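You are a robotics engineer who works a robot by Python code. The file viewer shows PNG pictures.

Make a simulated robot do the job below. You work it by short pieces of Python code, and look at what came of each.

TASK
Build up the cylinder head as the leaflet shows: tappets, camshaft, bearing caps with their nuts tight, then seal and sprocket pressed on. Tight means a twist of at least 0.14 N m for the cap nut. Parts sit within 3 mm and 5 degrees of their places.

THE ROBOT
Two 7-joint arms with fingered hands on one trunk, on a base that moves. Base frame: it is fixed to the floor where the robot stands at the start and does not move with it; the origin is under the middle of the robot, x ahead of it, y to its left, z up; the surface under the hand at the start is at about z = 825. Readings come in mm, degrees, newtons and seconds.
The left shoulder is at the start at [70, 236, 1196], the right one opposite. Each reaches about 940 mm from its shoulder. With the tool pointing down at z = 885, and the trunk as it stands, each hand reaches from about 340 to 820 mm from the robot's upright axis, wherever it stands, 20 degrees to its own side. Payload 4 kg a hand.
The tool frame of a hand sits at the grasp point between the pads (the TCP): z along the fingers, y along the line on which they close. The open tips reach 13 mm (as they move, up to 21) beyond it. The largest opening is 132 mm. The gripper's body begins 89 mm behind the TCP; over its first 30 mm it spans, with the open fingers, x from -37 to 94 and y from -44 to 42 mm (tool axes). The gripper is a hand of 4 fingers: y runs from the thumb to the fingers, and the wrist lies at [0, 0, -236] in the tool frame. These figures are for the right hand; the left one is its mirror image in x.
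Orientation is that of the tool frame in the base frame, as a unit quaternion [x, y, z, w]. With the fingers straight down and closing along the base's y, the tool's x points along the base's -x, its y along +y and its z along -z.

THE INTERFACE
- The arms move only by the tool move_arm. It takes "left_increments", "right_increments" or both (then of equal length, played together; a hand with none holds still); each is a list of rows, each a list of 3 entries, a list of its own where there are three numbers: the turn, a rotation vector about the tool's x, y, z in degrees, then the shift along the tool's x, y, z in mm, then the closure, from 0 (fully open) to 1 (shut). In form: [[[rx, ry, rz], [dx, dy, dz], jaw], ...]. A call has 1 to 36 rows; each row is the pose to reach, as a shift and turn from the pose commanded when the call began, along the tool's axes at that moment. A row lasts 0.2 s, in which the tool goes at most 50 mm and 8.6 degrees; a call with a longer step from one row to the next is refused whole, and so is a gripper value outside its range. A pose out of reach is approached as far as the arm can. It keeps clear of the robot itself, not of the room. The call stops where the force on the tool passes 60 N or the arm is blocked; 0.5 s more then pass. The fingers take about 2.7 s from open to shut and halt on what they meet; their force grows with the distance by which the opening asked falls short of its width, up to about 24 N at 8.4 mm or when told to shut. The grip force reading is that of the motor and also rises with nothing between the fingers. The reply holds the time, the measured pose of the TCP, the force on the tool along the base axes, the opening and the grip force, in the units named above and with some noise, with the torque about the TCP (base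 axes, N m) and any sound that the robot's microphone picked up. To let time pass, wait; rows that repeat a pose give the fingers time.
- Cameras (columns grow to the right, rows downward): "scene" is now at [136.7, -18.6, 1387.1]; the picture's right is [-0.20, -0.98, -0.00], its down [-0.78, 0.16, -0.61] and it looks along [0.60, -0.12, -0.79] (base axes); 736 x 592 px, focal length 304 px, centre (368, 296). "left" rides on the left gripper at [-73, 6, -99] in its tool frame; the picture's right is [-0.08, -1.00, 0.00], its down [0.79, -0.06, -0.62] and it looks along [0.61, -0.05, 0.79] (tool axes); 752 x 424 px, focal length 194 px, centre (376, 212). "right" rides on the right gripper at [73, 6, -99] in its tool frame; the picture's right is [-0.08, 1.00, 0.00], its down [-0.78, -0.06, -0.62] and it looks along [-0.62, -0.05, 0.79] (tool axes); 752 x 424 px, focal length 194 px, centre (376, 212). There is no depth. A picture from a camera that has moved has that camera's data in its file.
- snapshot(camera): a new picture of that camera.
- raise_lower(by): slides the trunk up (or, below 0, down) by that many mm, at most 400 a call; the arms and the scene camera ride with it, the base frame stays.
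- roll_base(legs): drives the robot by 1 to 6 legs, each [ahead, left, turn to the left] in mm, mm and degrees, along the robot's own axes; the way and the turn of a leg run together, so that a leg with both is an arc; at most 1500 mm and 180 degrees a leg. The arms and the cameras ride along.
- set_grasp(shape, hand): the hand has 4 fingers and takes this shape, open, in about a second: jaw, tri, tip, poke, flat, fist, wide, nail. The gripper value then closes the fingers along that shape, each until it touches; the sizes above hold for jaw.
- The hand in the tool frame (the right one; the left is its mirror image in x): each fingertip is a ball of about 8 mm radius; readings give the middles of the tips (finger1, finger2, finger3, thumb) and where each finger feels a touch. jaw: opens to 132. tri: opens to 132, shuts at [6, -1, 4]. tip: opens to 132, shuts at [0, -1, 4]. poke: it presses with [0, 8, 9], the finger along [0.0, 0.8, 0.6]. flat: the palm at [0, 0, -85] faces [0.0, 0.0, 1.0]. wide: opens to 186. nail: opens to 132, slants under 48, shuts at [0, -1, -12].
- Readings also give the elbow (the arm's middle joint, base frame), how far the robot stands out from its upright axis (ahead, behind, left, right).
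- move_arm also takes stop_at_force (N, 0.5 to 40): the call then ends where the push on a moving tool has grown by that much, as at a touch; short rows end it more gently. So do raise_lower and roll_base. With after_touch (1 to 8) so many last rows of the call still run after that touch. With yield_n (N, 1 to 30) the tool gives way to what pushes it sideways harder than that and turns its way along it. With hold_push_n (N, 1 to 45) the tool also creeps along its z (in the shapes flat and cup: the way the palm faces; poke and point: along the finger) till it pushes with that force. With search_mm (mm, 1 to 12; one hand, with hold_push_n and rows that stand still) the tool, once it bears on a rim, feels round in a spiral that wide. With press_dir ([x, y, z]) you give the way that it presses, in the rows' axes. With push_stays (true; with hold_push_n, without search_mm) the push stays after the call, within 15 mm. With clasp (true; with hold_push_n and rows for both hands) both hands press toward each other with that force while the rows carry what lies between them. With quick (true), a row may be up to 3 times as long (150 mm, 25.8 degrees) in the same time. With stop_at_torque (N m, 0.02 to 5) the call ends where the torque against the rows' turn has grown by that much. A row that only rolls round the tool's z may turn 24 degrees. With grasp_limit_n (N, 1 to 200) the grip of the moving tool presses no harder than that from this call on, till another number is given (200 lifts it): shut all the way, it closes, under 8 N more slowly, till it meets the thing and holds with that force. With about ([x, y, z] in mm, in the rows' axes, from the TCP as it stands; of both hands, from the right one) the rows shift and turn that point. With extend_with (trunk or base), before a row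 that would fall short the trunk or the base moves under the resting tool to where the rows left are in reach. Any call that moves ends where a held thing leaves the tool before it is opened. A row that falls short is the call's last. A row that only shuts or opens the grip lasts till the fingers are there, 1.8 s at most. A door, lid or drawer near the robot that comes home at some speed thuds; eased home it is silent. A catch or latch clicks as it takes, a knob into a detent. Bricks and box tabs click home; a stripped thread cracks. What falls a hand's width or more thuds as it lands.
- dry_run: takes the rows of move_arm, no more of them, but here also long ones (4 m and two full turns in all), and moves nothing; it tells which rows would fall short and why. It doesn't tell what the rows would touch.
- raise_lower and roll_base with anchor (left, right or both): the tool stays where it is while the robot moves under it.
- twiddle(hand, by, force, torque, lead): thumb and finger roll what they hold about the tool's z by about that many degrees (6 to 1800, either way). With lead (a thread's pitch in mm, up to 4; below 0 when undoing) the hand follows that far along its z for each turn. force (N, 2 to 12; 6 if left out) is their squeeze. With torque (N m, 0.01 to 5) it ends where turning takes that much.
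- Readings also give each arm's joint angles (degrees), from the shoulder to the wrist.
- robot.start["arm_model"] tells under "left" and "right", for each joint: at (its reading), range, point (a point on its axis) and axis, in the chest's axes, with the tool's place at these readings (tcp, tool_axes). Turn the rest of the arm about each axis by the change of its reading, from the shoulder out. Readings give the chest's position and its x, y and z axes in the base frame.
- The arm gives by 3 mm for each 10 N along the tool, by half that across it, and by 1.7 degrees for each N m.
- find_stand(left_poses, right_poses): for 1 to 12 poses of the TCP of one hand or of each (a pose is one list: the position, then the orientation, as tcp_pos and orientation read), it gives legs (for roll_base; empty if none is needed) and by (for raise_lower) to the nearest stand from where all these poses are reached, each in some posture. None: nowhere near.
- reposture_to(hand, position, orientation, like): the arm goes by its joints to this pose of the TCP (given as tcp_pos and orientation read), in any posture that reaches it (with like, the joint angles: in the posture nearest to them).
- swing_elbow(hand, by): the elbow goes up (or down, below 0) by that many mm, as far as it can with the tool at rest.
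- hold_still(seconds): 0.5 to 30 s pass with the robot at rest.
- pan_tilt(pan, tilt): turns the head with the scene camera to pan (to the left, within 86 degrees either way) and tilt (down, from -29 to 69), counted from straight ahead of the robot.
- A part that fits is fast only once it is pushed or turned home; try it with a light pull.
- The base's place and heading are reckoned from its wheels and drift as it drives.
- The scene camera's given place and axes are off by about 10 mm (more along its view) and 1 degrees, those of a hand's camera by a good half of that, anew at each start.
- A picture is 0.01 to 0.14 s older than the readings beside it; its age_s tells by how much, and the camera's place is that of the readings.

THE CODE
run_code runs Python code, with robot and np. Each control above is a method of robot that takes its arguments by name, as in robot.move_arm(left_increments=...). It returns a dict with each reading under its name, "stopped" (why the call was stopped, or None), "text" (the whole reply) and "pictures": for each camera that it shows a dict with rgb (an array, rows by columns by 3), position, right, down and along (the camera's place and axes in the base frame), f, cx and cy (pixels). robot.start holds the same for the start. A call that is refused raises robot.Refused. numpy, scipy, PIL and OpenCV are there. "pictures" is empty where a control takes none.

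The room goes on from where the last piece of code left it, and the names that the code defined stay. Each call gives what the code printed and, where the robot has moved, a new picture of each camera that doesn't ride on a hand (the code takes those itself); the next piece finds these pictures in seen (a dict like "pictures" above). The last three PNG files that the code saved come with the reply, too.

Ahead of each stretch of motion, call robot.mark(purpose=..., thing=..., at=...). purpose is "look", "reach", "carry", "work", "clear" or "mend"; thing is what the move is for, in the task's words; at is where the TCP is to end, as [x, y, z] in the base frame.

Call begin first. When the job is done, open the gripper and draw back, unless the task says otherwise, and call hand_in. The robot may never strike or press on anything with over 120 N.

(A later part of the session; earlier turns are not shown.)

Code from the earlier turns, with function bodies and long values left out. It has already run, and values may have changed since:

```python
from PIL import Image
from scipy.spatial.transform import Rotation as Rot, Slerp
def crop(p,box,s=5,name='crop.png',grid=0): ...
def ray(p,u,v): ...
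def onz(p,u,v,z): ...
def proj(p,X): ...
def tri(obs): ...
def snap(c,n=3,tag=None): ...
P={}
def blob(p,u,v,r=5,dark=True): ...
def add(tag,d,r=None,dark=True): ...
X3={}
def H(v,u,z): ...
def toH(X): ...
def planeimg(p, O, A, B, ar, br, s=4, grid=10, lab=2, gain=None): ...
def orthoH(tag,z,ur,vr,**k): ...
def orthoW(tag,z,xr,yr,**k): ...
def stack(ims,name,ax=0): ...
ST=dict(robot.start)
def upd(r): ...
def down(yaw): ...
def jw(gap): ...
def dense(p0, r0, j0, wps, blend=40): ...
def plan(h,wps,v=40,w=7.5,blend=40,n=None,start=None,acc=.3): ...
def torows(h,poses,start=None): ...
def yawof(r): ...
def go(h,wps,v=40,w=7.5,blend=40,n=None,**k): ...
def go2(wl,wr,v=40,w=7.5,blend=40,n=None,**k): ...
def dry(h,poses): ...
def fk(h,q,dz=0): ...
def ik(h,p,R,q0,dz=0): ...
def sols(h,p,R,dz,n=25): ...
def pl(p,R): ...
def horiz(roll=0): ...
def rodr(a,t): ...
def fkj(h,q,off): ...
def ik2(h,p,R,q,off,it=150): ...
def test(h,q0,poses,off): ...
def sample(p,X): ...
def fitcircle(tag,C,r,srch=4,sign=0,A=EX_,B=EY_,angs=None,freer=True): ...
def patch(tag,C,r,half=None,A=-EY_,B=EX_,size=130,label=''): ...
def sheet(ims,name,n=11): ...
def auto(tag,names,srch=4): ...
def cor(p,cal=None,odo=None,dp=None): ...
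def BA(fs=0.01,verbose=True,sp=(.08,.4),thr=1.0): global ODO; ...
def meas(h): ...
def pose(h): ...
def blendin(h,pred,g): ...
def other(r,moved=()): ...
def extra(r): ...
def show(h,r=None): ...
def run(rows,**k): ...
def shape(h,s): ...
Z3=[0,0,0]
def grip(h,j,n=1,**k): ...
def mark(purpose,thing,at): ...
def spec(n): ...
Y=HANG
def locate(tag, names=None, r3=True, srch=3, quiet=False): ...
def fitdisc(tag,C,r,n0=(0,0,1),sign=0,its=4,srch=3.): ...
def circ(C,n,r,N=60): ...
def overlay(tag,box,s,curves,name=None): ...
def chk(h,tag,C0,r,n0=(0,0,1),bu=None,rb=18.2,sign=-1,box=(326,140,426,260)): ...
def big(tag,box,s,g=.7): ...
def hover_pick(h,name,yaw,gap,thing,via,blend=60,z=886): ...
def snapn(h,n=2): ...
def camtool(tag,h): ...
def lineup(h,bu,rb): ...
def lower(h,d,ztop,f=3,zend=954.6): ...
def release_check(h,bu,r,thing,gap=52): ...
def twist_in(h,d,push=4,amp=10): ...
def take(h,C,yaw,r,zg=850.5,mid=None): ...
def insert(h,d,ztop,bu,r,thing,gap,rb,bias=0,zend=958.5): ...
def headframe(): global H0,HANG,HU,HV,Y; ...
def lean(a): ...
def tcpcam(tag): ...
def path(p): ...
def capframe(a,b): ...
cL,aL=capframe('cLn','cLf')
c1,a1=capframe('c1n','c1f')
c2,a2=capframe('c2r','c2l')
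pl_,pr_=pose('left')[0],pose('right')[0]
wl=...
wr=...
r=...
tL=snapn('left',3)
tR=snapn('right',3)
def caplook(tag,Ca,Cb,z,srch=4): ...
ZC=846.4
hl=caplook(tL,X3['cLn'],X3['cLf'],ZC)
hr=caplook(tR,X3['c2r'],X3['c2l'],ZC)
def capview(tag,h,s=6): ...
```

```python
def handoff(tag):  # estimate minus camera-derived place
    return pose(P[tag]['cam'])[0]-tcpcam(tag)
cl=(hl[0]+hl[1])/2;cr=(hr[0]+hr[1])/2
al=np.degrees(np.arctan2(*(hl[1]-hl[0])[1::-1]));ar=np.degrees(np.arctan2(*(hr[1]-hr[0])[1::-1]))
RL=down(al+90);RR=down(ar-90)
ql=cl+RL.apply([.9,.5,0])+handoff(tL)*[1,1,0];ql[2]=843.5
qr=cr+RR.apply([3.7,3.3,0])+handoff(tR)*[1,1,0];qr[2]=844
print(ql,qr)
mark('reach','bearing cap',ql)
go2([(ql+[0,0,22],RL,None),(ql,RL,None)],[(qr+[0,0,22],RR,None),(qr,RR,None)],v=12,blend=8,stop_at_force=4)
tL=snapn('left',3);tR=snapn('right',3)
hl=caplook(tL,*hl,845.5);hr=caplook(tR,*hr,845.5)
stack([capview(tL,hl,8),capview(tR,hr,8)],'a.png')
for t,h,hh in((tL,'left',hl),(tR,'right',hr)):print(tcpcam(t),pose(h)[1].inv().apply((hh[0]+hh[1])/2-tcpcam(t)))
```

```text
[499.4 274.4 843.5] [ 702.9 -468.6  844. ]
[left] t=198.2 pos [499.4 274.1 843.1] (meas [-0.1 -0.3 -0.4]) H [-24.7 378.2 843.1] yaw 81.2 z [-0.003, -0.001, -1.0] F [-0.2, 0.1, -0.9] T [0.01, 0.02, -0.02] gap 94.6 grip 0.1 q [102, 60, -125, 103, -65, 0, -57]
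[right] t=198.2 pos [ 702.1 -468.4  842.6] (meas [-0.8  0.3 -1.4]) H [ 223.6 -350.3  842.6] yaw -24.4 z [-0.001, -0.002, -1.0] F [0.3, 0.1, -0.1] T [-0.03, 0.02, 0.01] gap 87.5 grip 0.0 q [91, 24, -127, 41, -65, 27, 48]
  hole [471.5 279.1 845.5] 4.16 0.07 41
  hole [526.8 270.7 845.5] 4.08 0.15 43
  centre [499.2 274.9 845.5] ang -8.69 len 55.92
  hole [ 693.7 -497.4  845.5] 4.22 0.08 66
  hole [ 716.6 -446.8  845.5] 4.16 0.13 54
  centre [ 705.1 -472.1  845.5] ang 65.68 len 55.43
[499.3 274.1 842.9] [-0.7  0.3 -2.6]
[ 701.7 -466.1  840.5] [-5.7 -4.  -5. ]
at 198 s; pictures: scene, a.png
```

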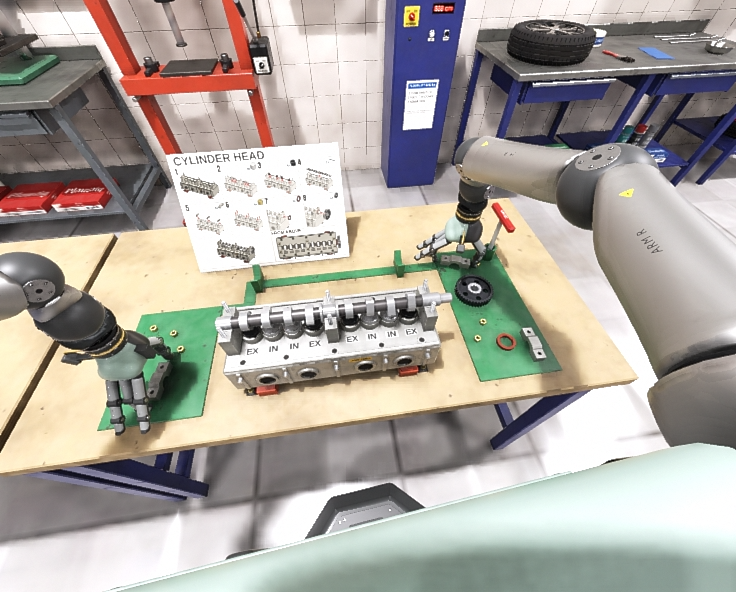

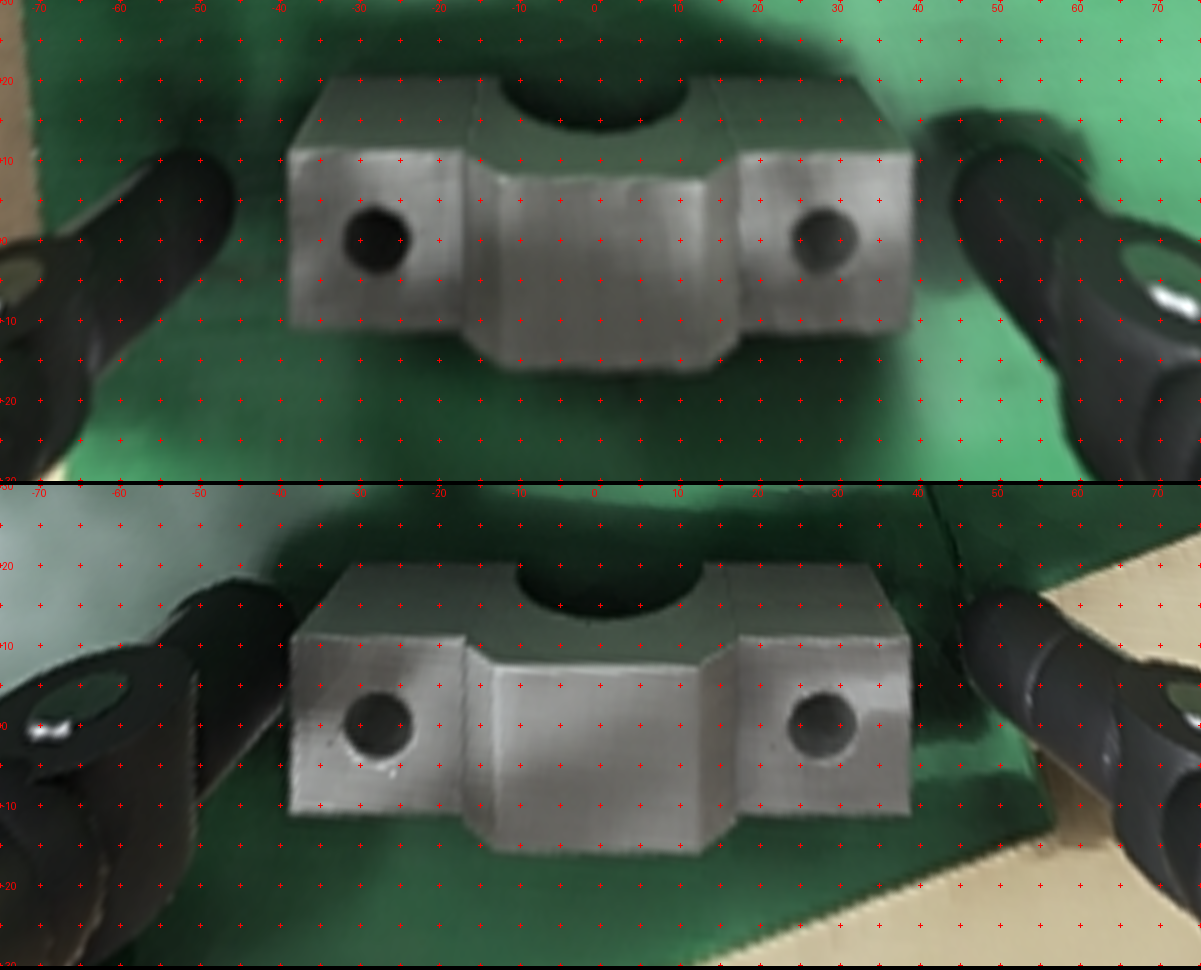

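```python
run({'left':[[Z3,[-.5,0,0],jw(88)],[Z3,[-.5,0,0],jw(83)],[Z3,[-.5,0,0],1.],[Z3,[-.5,0,0],1.]],
     'right':[[Z3,[-.5,-1.5,-.7],jw(86)],[Z3,[-1,-3.2,-1],jw(82)],[Z3,[-1,-3.2,-1],1.],[Z3,[-1,-3.2,-1],1.]]},grasp_limit_n=16)
def cappose(tag,guess,z,locd=False):
    # holes on the cap's top; the height follows from their spacing of 56 mm
    c=cor(P[tag]);hh=[fitcircle(tag,[g[0],g[1],z],4.1,3,1) for g in guess];L=np.linalg.norm(hh[1][0]-hh[0][0]);o=c['position']
    return [o+(h[0]-o)*56./L for h in hh],[round(h[2],2) for h in hh]
CAPIN={}
def capinhand(h,hh,z):
    tag=snapn(h,3);hh,e=cappose(tag,hh,z);R=pose(h)[1];t=tcpcam(tag)
    CAPIN[h]=[R.inv().apply(x-t) for x in hh];print(h,'holes in tool',CAPIN[h],e,'z',round(hh[0][2],1));return tag,hh
tL,hl=capinhand('left',hl,845.5);tR,hr=capinhand('right',hr,845.5)
stack([capview(tL,hl,8),capview(tR,hr,8)],'a.png')
```

```text
[left] t=200.5 pos [499.6 274.6 842.8] (meas [ 0.1  0.1 -0.3]) H [-24.5 378.8 842.8] yaw 81.2 z [-0.004, -0.002, -1.0] F [0.2, 0.7, 0.1] T [0.02, 0.02, 0.0] gap 71.6 grip 16.3 q [102, 60, -125, 103, -65, 0, -58]
[right] t=200.5 pos [ 701.1 -471.1  842.9] (meas [-0.6  0.6 -0.8]) H [ 222.7 -353.1  842.9] yaw -24.4 z [-0.002, -0.003, -1.0] F [0.2, 0.2, 0.3] T [-0.06, 0.02, 0.01] gap 71.2 grip 15.9 q [91, 24, -127, 41, -65, 27, 48]
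   > left_mean force: [-0.04, 0.11, -0.14]
   > left_touch: [-, [-0.3, 36.9, 5.1], -, [-0.1, -41.0, 4.3]]
   > right_mean force: [-0.04, -0.13, 0.24]
   > right_touch: [-, [-0.2, 36.8, 5.3], -, [-0.3, -41.0, 3.3]]
left holes in tool [array([ 0.7, 26.9, -2.6]), array([  0.6, -29.1,  -2.9])] [0.07, 0.16] z 845.5
right holes in tool [array([ -5.7, -30. ,  -3.3]), array([-5.5, 26. , -3.5])] [0.06, 0.14] z 843.6
at 200 s; pictures: scene, a.png
```

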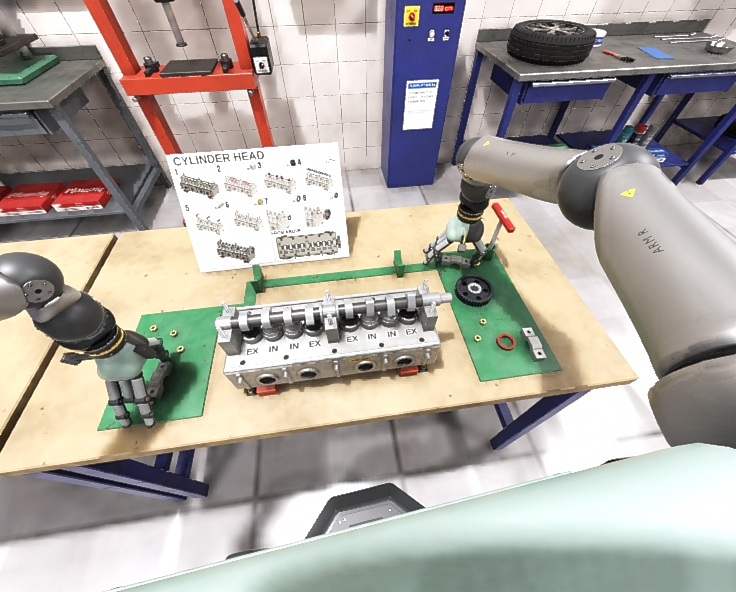

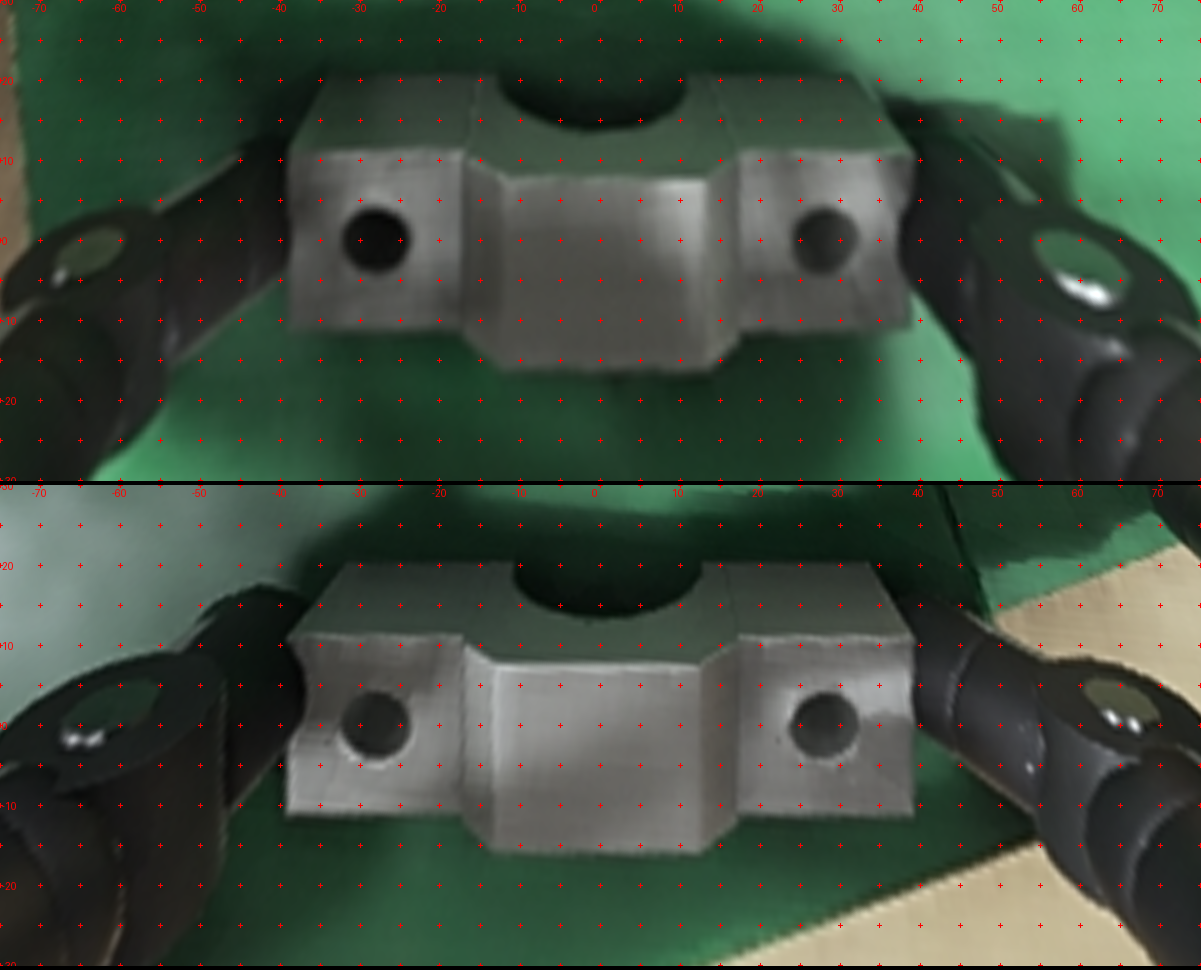

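```python
Rd=down(90+Y)
def captarget(h,u,ztop):
    return H(0,u,ztop)-Rd.apply(np.mean(CAPIN[h],0))
pl_,pr_=pose('left')[0],pose('right')[0]
tl=captarget('left',191.5,1049);tr=captarget('right',0,1049)
wl=[(pl_+[0,0,70],None,None),(H(-10,290,1050),Rd,None),(tl,Rd,None)]
wr=[(pr_+[0,0,60],None,None),(H(130,-270,1056),down(15),None),(H(10,-60,1056),down(80),None),(tr,Rd,None)]
mark('carry','bearing caps',captarget('left',191.5,999))
go2(wl,wr,blend=[30,60,30])
tL=snapn('left',3);tR=snapn('right',3);locate(tL);locate(tR)
stack([Image.fromarray(P[t]['rgb']).crop((251,60,501,300)).resize((750,720),Image.BICUBIC) for t in(tL,tR)],'a.png',1)
def capnow(tag,h):
    R=pose(h)[1];t=tcpcam(tag);g=[t+R.apply(x) for x in CAPIN[h]]
    hh,e=cappose(tag,g,(g[0][2]+g[1][2])/2);hh=sorted(hh,key=lambda x:x[0]);a,b=toH(hh[0]),toH(hh[1])
    print(h,'cap centre',(a+b)/2,'skew',round(np.degrees(np.arctan2(b[1]-a[1],b[0]-a[0])),2),'expected',toH((g[0]+g[1])/2),e)
    return (a+b)/2,np.degrees(np.arctan2(b[1]-a[1],b[0]-a[0]))
cl,sl=capnow(tL,'left');cr,sr=capnow(tR,'right')
stack([orthoH(tL,1008.5,(170,215),(-45,45),s=9,grid=5),orthoH(tR,1008.5,(-22,23),(-45,45),s=9,grid=5)],'b.png',1)
```

```text
[left] t=205.5 pos [ 510.7   87.4 1045.3] (meas [-0.7  0.5 -1. ]) H [  -1.9  192.6 1045.3] yaw 86.5 z [0.001, 0.001, -1.0] F [0.3, -0.2, -0.5] T [-0.01, -0.01, 0.02] gap 80.9 grip 15.9 q [126, 36, -120, 113, -73, 23, -21]
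[right] t=205.5 pos [ 497.8 -110.9 1045.6] (meas [-0.4 -0.6  0.1]) H [  -2.4   -6.2 1045.6] yaw 86.5 z [0.001, 0.001, -1.0] F [-0.7, 0.5, -0.7] T [-0.04, 0.0, 0.0] gap 76.3 grip 16.1 q [124, 10, -113, 104, -66, 28, 6]
   > left_touch: [-, [0.9, 36.9, 4.4], -, [0.2, -41.3, 3.7]]
   > right_touch: [-, [0.1, 36.7, 5.0], -, [0.1, -40.8, 4.7]]
locate L96 ['F3', 'N1', 'N3'] shift [ 0.2  0.  -0.5] rot [0.05, 0.01, -0.0] rms 0.07
locate R97 ['F3', 'F4', 'N3'] shift [-0.3 -1.5  1.3] rot [0.05, -0.04, 0.09] rms 0.11
left cap centre [  -0.6  192.3 1047.4] skew -0.61 expected [  -1.1  191.5 1047.2] [0.09, 0.11]
right cap centre [  -1.3   -1.6 1049.3] skew 0.56 expected [  -0.7   -1.8 1049.1] [0.1, 0.11]
at 206 s; pictures: scene, a.png, b.png
```

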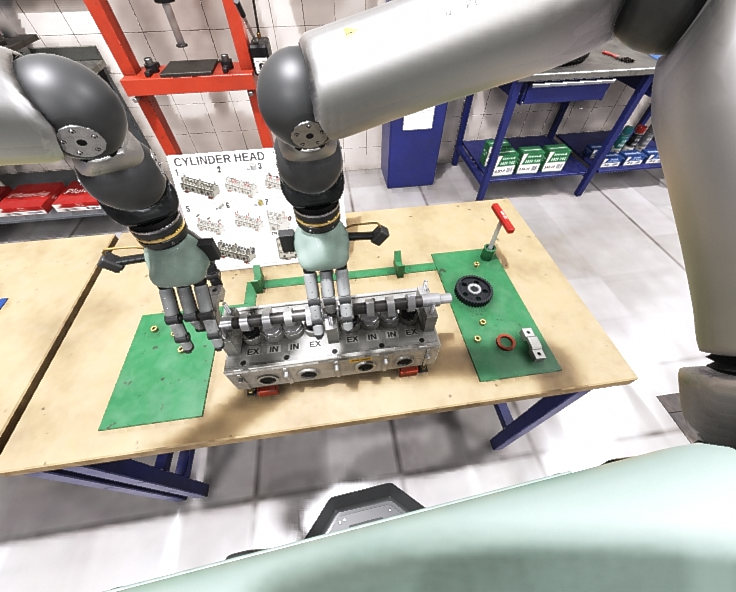

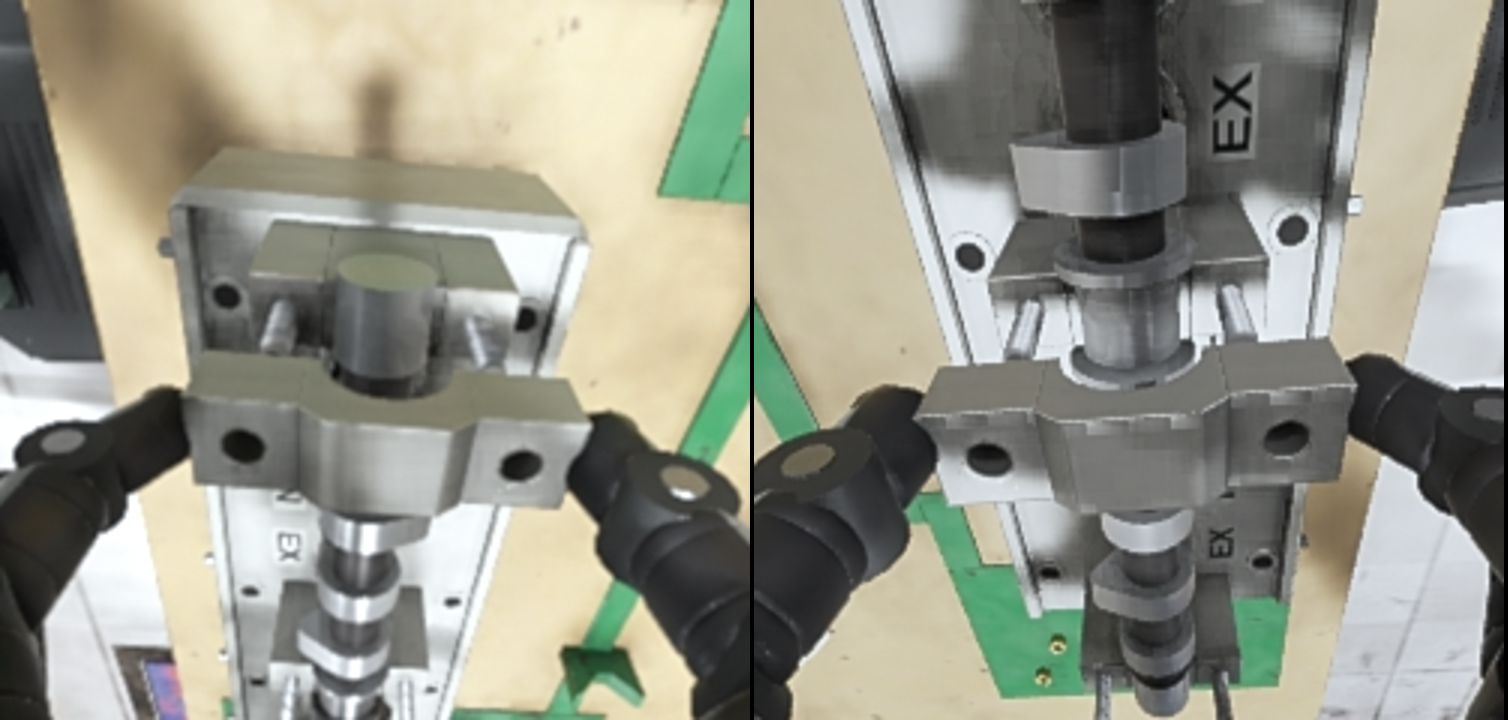

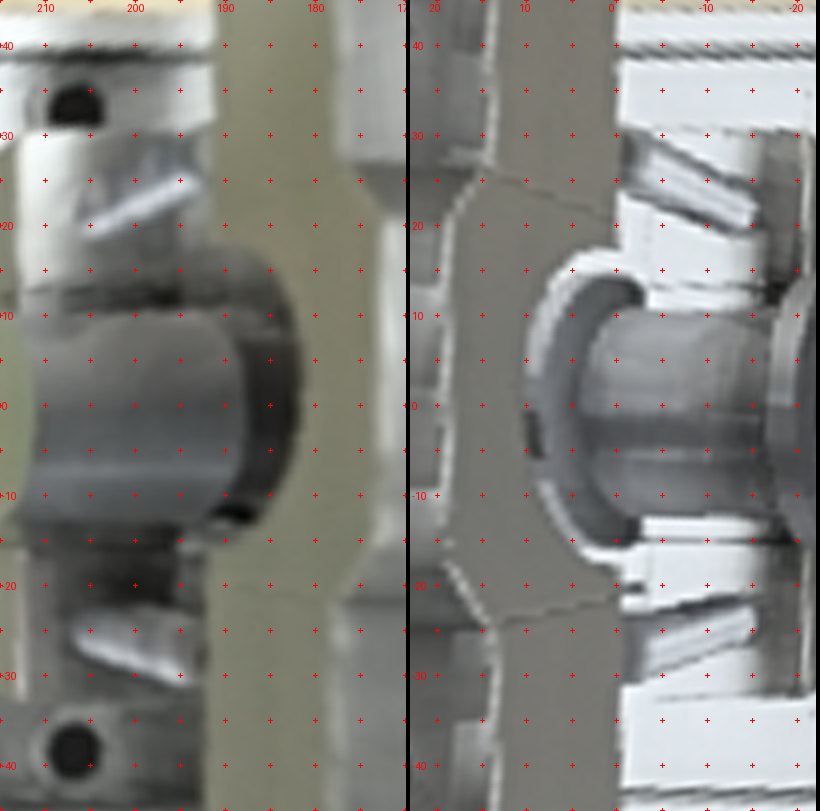

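```python
def capfix(h,c,s,u,ztop):
    p,R=pose(h);Rz=Rot.from_euler('z',-s,degrees=True)
    return p+H(0,u,ztop)-H(*c),Rz*R
def seg(a,b,n=25): return np.linspace(a,b,n)
def capmodel(c,s):
    A=Rot.from_euler('z',s,degrees=True).apply(HV);B=np.cross([0,0,1.],A);C=H(*c);Z=np.array([0,0,1.])
    E=[seg(C+A*a+B*b+Z*z,C+A*(a+22)+B*b+Z*z,10) for a in(-39,17) for b in(-11,11) for z in(0,-18.3)]
    return [np.concatenate(E),np.concatenate([circ(C+A*a,Z,4.1,16) for a in(-28,28)])]
def studs(u): return np.concatenate([circ(H(v,u,z),(0,0,1),4,16) for v in(-28,28) for z in(980.5,1007.5)])
ql,Rl=capfix('left',cl,sl,191.5,1030);qr,Rr=capfix('right',cr,sr,0,1030)
go2([(ql,Rl,None)],[(qr,Rr,None)],v=8,stop_at_force=3)
tL=snapn('left',3);tR=snapn('right',3);locate(tL);locate(tR)
cl,sl=capnow(tL,'left');cr,sr=capnow(tR,'right')
stack([overlay(tL,(291,130,461,250),8,capmodel(cl,sl)+[studs(191.5)]),],'a.png')
stack([overlay(tR,(291,130,461,250),8,capmodel(cr,sr)+[studs(0)]),],'b.png')
```

```text
[left] t=207.4 pos [ 511.2   85.6 1027. ] (meas [-0.  -0.9 -0.8]) H [  -1.2  190.9 1027. ] yaw 87.1 z [0.0, 0.002, -1.0] F [-0.6, -0.3, -0.1] T [0.03, -0.02, 0.03] gap 80.9 grip 16.0 q [124, 36, -120, 113, -71, 21, -20]
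[right] t=207.4 pos [ 498.4 -110.3 1026.3] (meas [-0.9 -0.8 -0.1]) H [  -1.9   -5.5 1026.3] yaw 86.0 z [0.001, 0.001, -1.0] F [0.3, 0.1, -0.1] T [0.01, -0.01, -0.01] gap 76.3 grip 16.0 q [122, 9, -115, 104, -64, 26, 7]
   > left_touch: [-, [0.2, 36.8, 5.3], -, [-0.3, -41.3, 3.9]]
   > right_touch: [-, [0.4, 37.2, 4.8], -, [0.2, -41.0, 4.3]]
locate L98 ['F3', 'N1', 'N3', 'N4'] shift [-0.2  0.2 -0.3] rot [0.08, -0.0, 0.01] rms 0.13
locate R99 ['F3', 'F4', 'N1', 'N3'] shift [-0.2 -1.8  0.2] rot [0.01, -0.03, 0.08] rms 0.13
left cap centre [   0.4  189.6 1030.5] skew 0.13 expected [   0.5  189.3 1030.1] [0.06, 0.11]
right cap centre [  -0.6   -0.5 1029.5] skew -0.01 expected [   0.1   -0.7 1029.2] [0.11, 0.11]
at 207 s; pictures: scene, a.png, b.png
```

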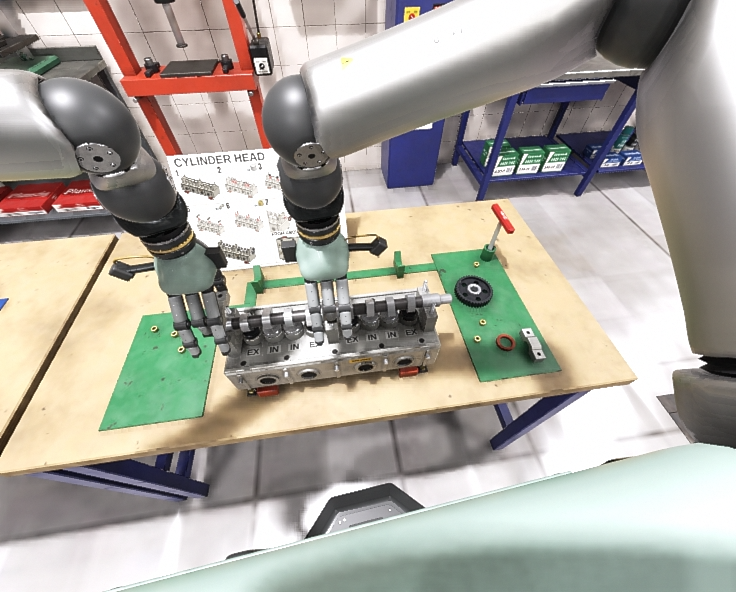

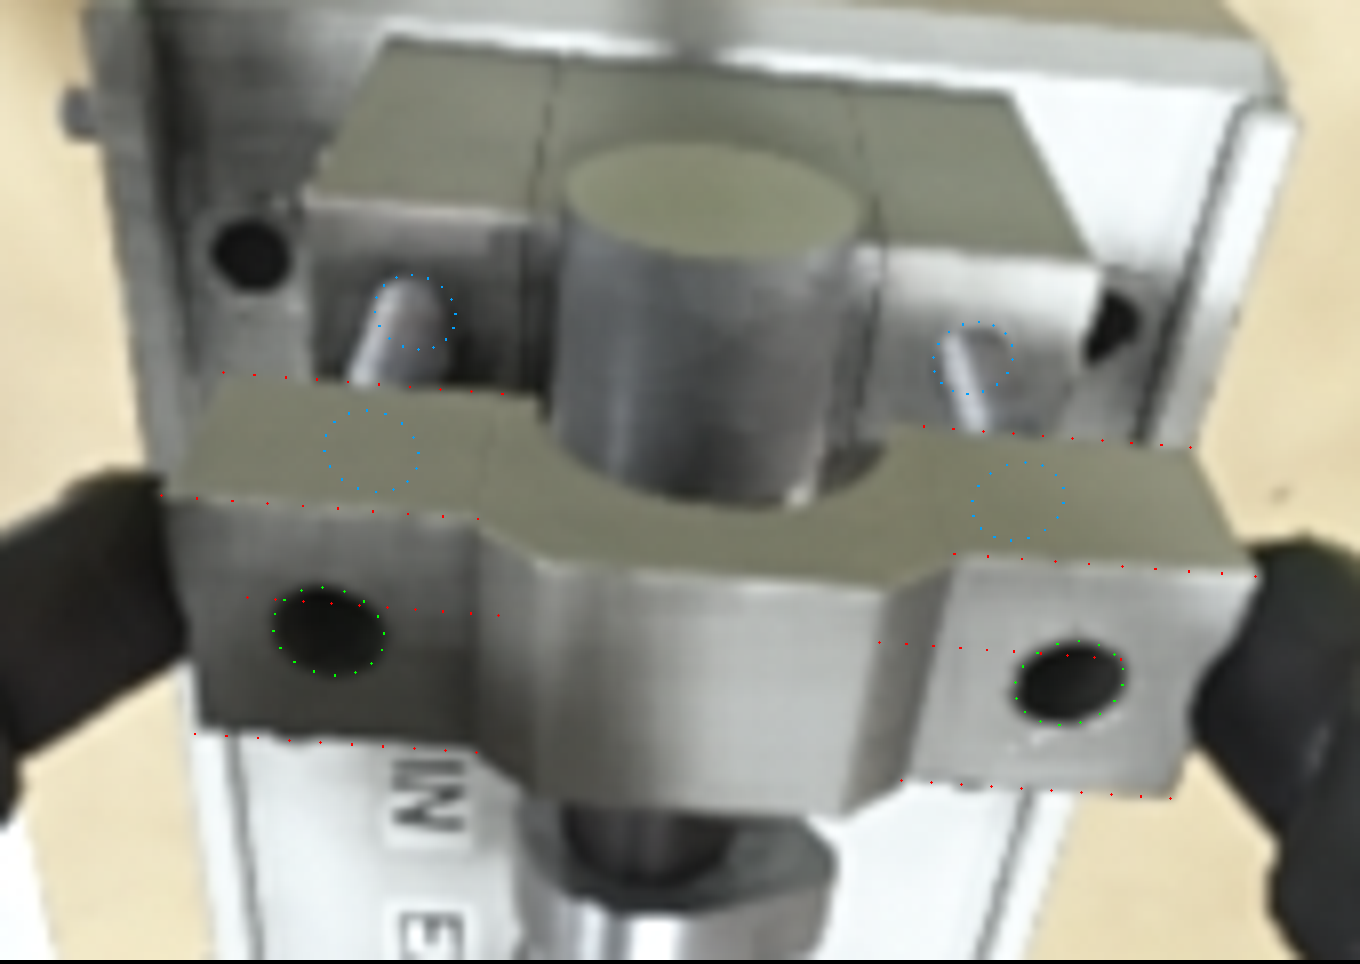

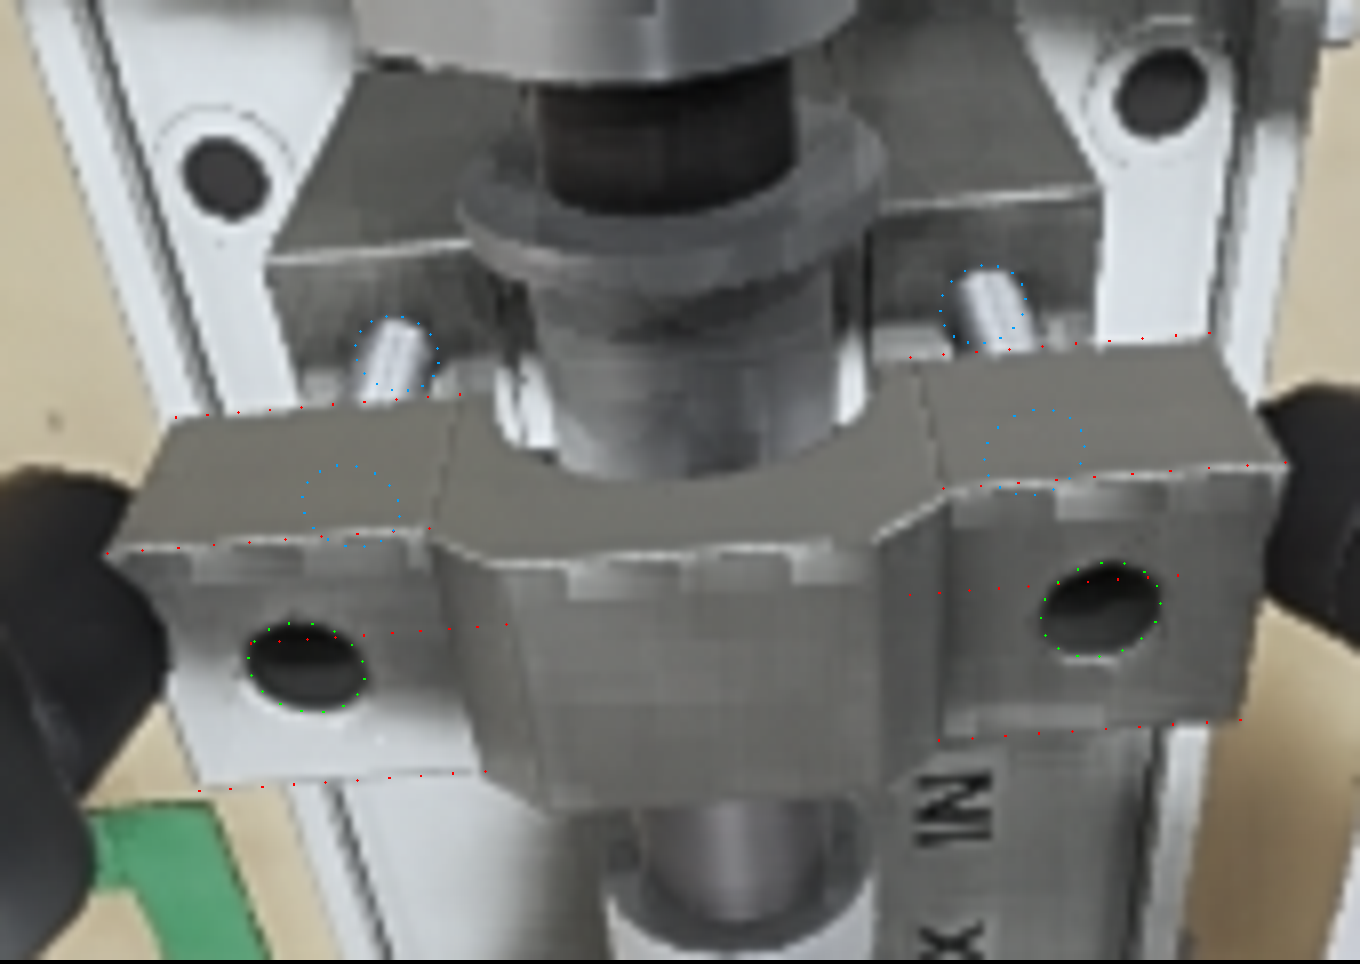

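```python
def capdown(h,c,s,u,f=4):
    q,R=capfix(h,c,s,u,c[2]-1);q2=q+[0,0,997-(c[2]-1)]
    z0=pose(h)[0][2];go(h,[(q,R,None),(q2,R,None)],v=5,blend=.6,stop_at_force=f)
    tag=snapn(h,3);locate(tag);c,s=capnow(tag,h)
    overlay(tag,(291,130,461,250),7,capmodel(c,s)+[studs(u)],'a.png');return c,s
cl,sl=capdown('left',cl,sl,191.5)
```

```text
[left] t=209.5 pos [510.4  86.7 993.6] (meas [-0.4 -0.9  0.1]) H [ -2.  191.8 993.6] yaw 87.0 z [-0.0, 0.003, -1.0] F [-0.3, -0.7, 1.6] T [0.01, 0.05, -0.03] gap 80.9 grip 16.2 q [120, 36, -121, 113, -69, 17, -20]
   > left_touch: [-, [0.2, 36.9, 3.8], -, [-0.6, -41.7, 4.1]]
   > right_touch: [-, [-0.6, 36.6, 4.8], -, [-0.1, -41.6, 3.6]]
locate L100 ['F2', 'F3', 'N2', 'N3'] shift [-0.  -0.2  0. ] rot [-0.0, 0.01, 0.01] rms 0.07
left cap centre [  -0.3  197.9 1003.4] skew 2.54 expected [ -0.1 191.4 997.7] [0.41, 0.3]
at 210 s; pictures: scene, a.png
```

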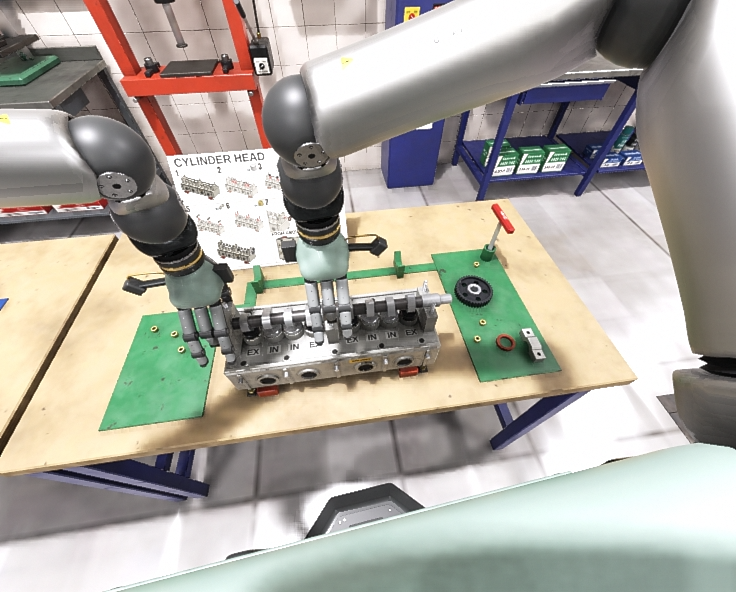

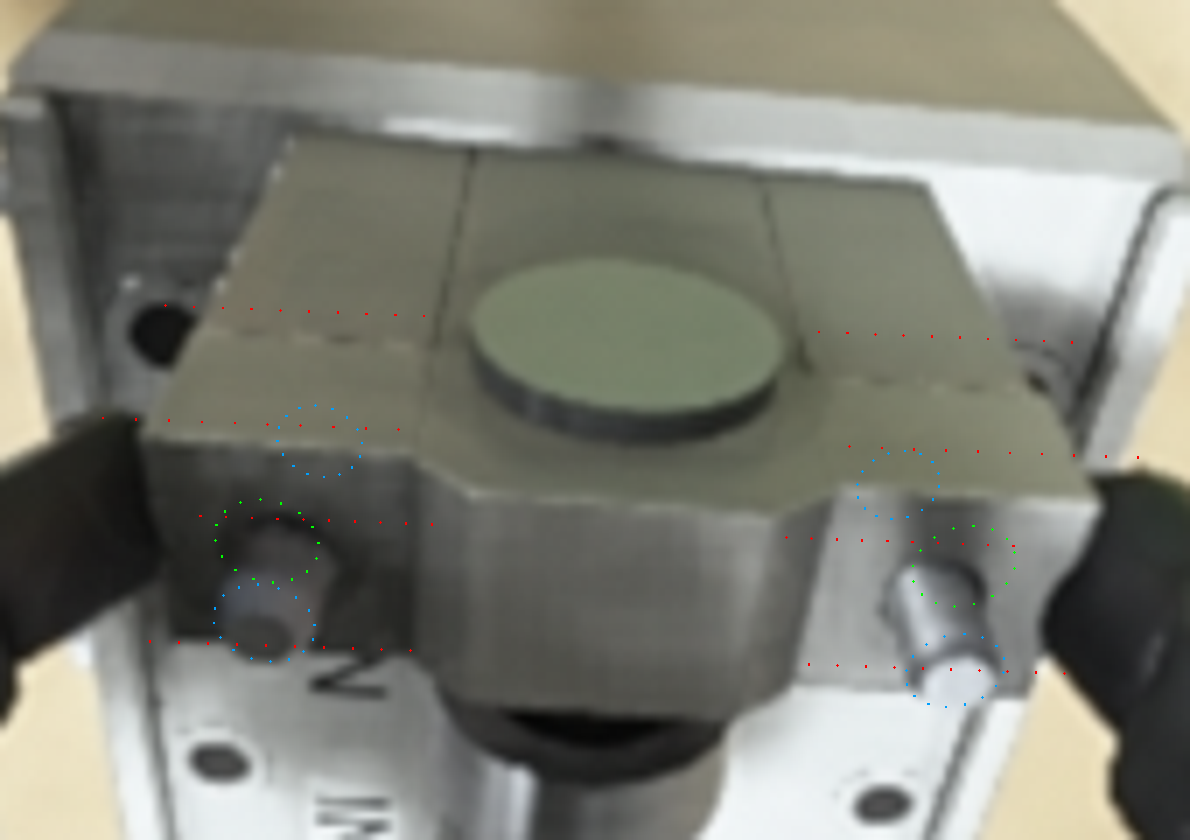

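```python
def capdown(h,c,s,u,f=4):
    q,R=capfix(h,c,s,u,c[2]-1);q2=q+[0,0,997-(c[2]-1)]
    go(h,[(q,R,None),(q2,R,None)],v=5,blend=.6,stop_at_force=f)
    tag=snapn(h,3);locate(tag);R=pose(h)[1];c=toH(tcpcam(tag)+R.apply(np.mean(CAPIN[h],0)));print('cap centre by the hand',c)
    overlay(tag,(291,130,461,250),7,capmodel([0,u,997.7],0)+[studs(u)],'a.png');return c
mark('carry','middle bearing cap',captarget('right',0,998))
c=capdown('right',cr,sr,0.1)
```

```text
[right] t=211.7 pos [ 498.9 -110.3  994.3] (meas [ 0.2 -0.4  0.6]) H [ -1.3  -5.5 994.3] yaw 86.1 z [0.0, 0.002, -1.0] F [-0.6, 2.1, 1.7] T [0.02, -0.01, 0.0] gap 76.7 grip 15.8 q [118, 9, -116, 103, -62, 22, 8]
   > left_touch: [-, [0.4, 36.7, 4.8], -, [-0.4, -41.0, 4.5]]
   > right_touch: [-, [0.7, 37.3, 4.6], -, [-0.5, -40.8, 3.9]]
locate R101 ['F1', 'F2', 'F3', 'N1', 'N2', 'N3'] shift [-0.2 -1.9  0.2] rot [-0.03, 0.02, 0.01] rms 0.12
cap centre by the hand [  1.    0.2 997.5]
at 212 s; pictures: scene, a.png
```

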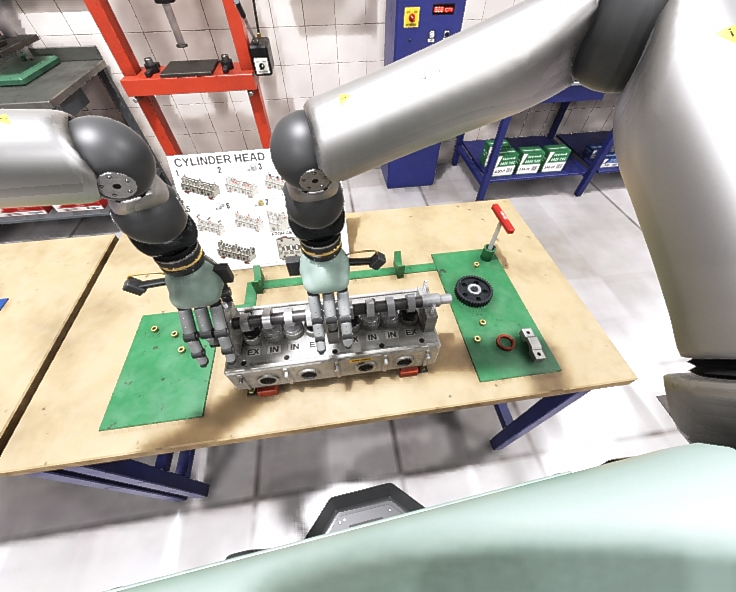

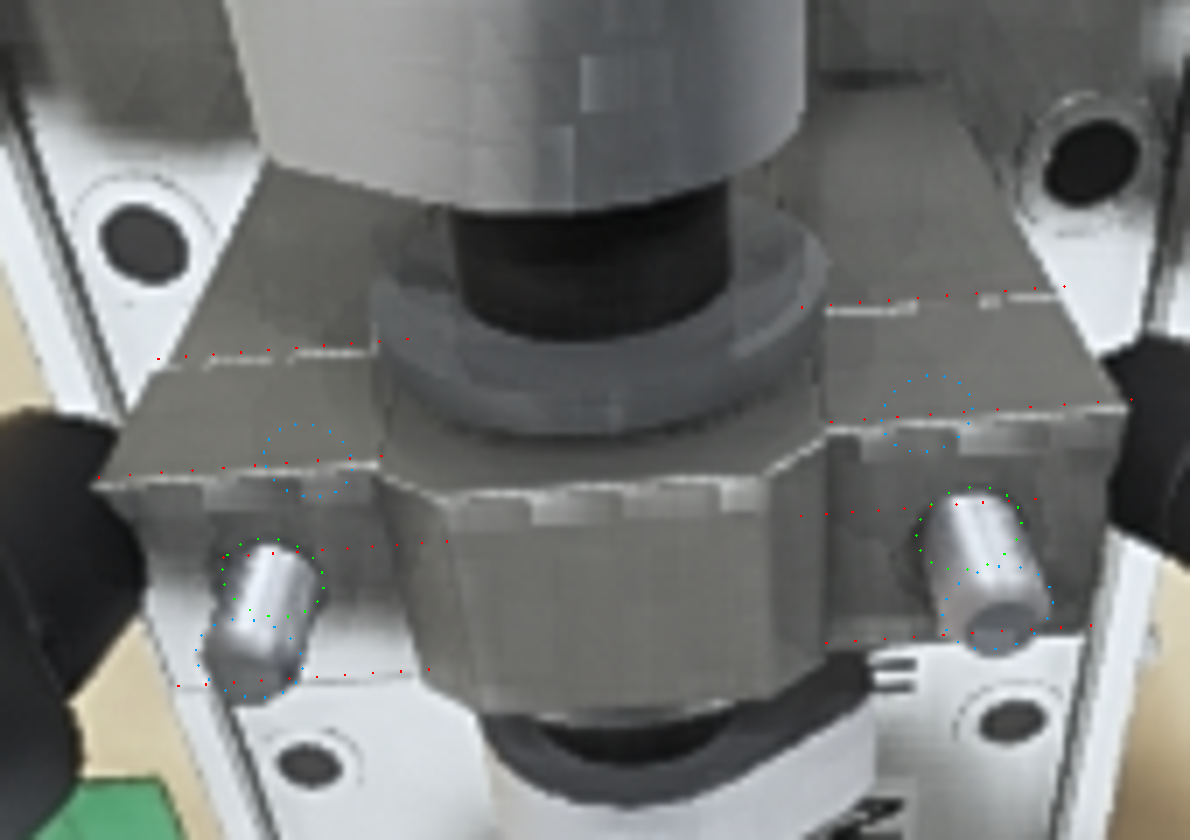

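```python
mark('clear','bearing caps',pose('right')[0])
run({'left':[[Z3,Z3,jw(96)]],'right':[[Z3,Z3,jw(96)]]})
pl_,pr_=pose('left')[0],pose('right')[0]
nl=X3['nL3']
wl=[(pl_+[0,0,48],None,None),([nl[0]-10,nl[1]-5,1040],None,jw(80)),([nl[0],nl[1],930],down(86),jw(60))]
wr=[(pr_+[0,0,52],None,None),(H(-25,-270,1046),down(a1+90),None),([c1[0],c1[1],950],None,None),([c1[0],c1[1],880],None,None)]
mark('reach','third bearing cap',c1)
go2(wl,wr,blend=[22,60,40])
tL=snapn('left',3);tR=snapn('right',3);snap('scene',4,'S7')
hr=caplook(tR,X3['c1n'],X3['c1f'],845.5)
stack([Image.fromarray(P[tL]['rgb']),Image.fromarray(P[tR]['rgb'])],'a.png',1)
crop(P['S7'],(205,270,465,375),5,'b.png')
```

```text
[left] t=213.6 pos [509.9  86.2 993.7] (meas [-0.2 -0.3  0.1]) H [ -2.5 191.3 993.7] yaw 86.9 z [-0.0, 0.003, -1.0] F [-1.0, 0.1, -0.6] T [0.01, 0.0, 0.0] gap 97.1 grip 0.0 q [120, 36, -121, 113, -69, 17, -20]
[right] t=213.6 pos [ 499.3 -110.4  994.8] (meas [ 0.4 -0.   0.4]) H [ -1.   -5.5 994.8] yaw 86.0 z [0.0, 0.001, -1.0] F [-0.2, -0.4, 0.4] T [0.01, -0.02, -0.01] gap 97.5 grip 0.0 q [118, 9, -116, 103, -63, 22, 8]
   > left_mean force: [0.11, -0.28, 0.33]
   > right_mean force: [0.24, 0.71, 0.4]
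[left] t=218.3 pos [571.5 243.9 930.3] (meas [0.3 0.2 0.3]) H [ 49.1 352.5 930.3] yaw 86.0 z [0.002, 0.002, -1.0] F [0.2, -0.3, 0.0] T [0.04, 0.0, -0.01] gap 60.5 grip 0.0 q [114, 47, -130, 94, -67, 14, -50]
[right] t=218.3 pos [ 418.7 -546.1  879.5] (meas [ 0.1  0.  -0.4]) H [ -54.4 -445.4  879.5] yaw 84.4 z [0.001, 0.002, -1.0] F [0.3, 0.0, -0.3] T [0.01, -0.03, -0.02] gap 97.0 grip 0.0 q [115, 79, -131, 115, -73, -3, -50]
  hole [ 391.3 -544.3  845.5] 4.2 0.1 114
  hole [ 446.6 -549.6  845.5] 4.2 0.09 121
  centre [ 418.9 -546.9  845.5] ang -5.54 len 55.53
at 218 s; pictures: scene, a.png, b.png
```

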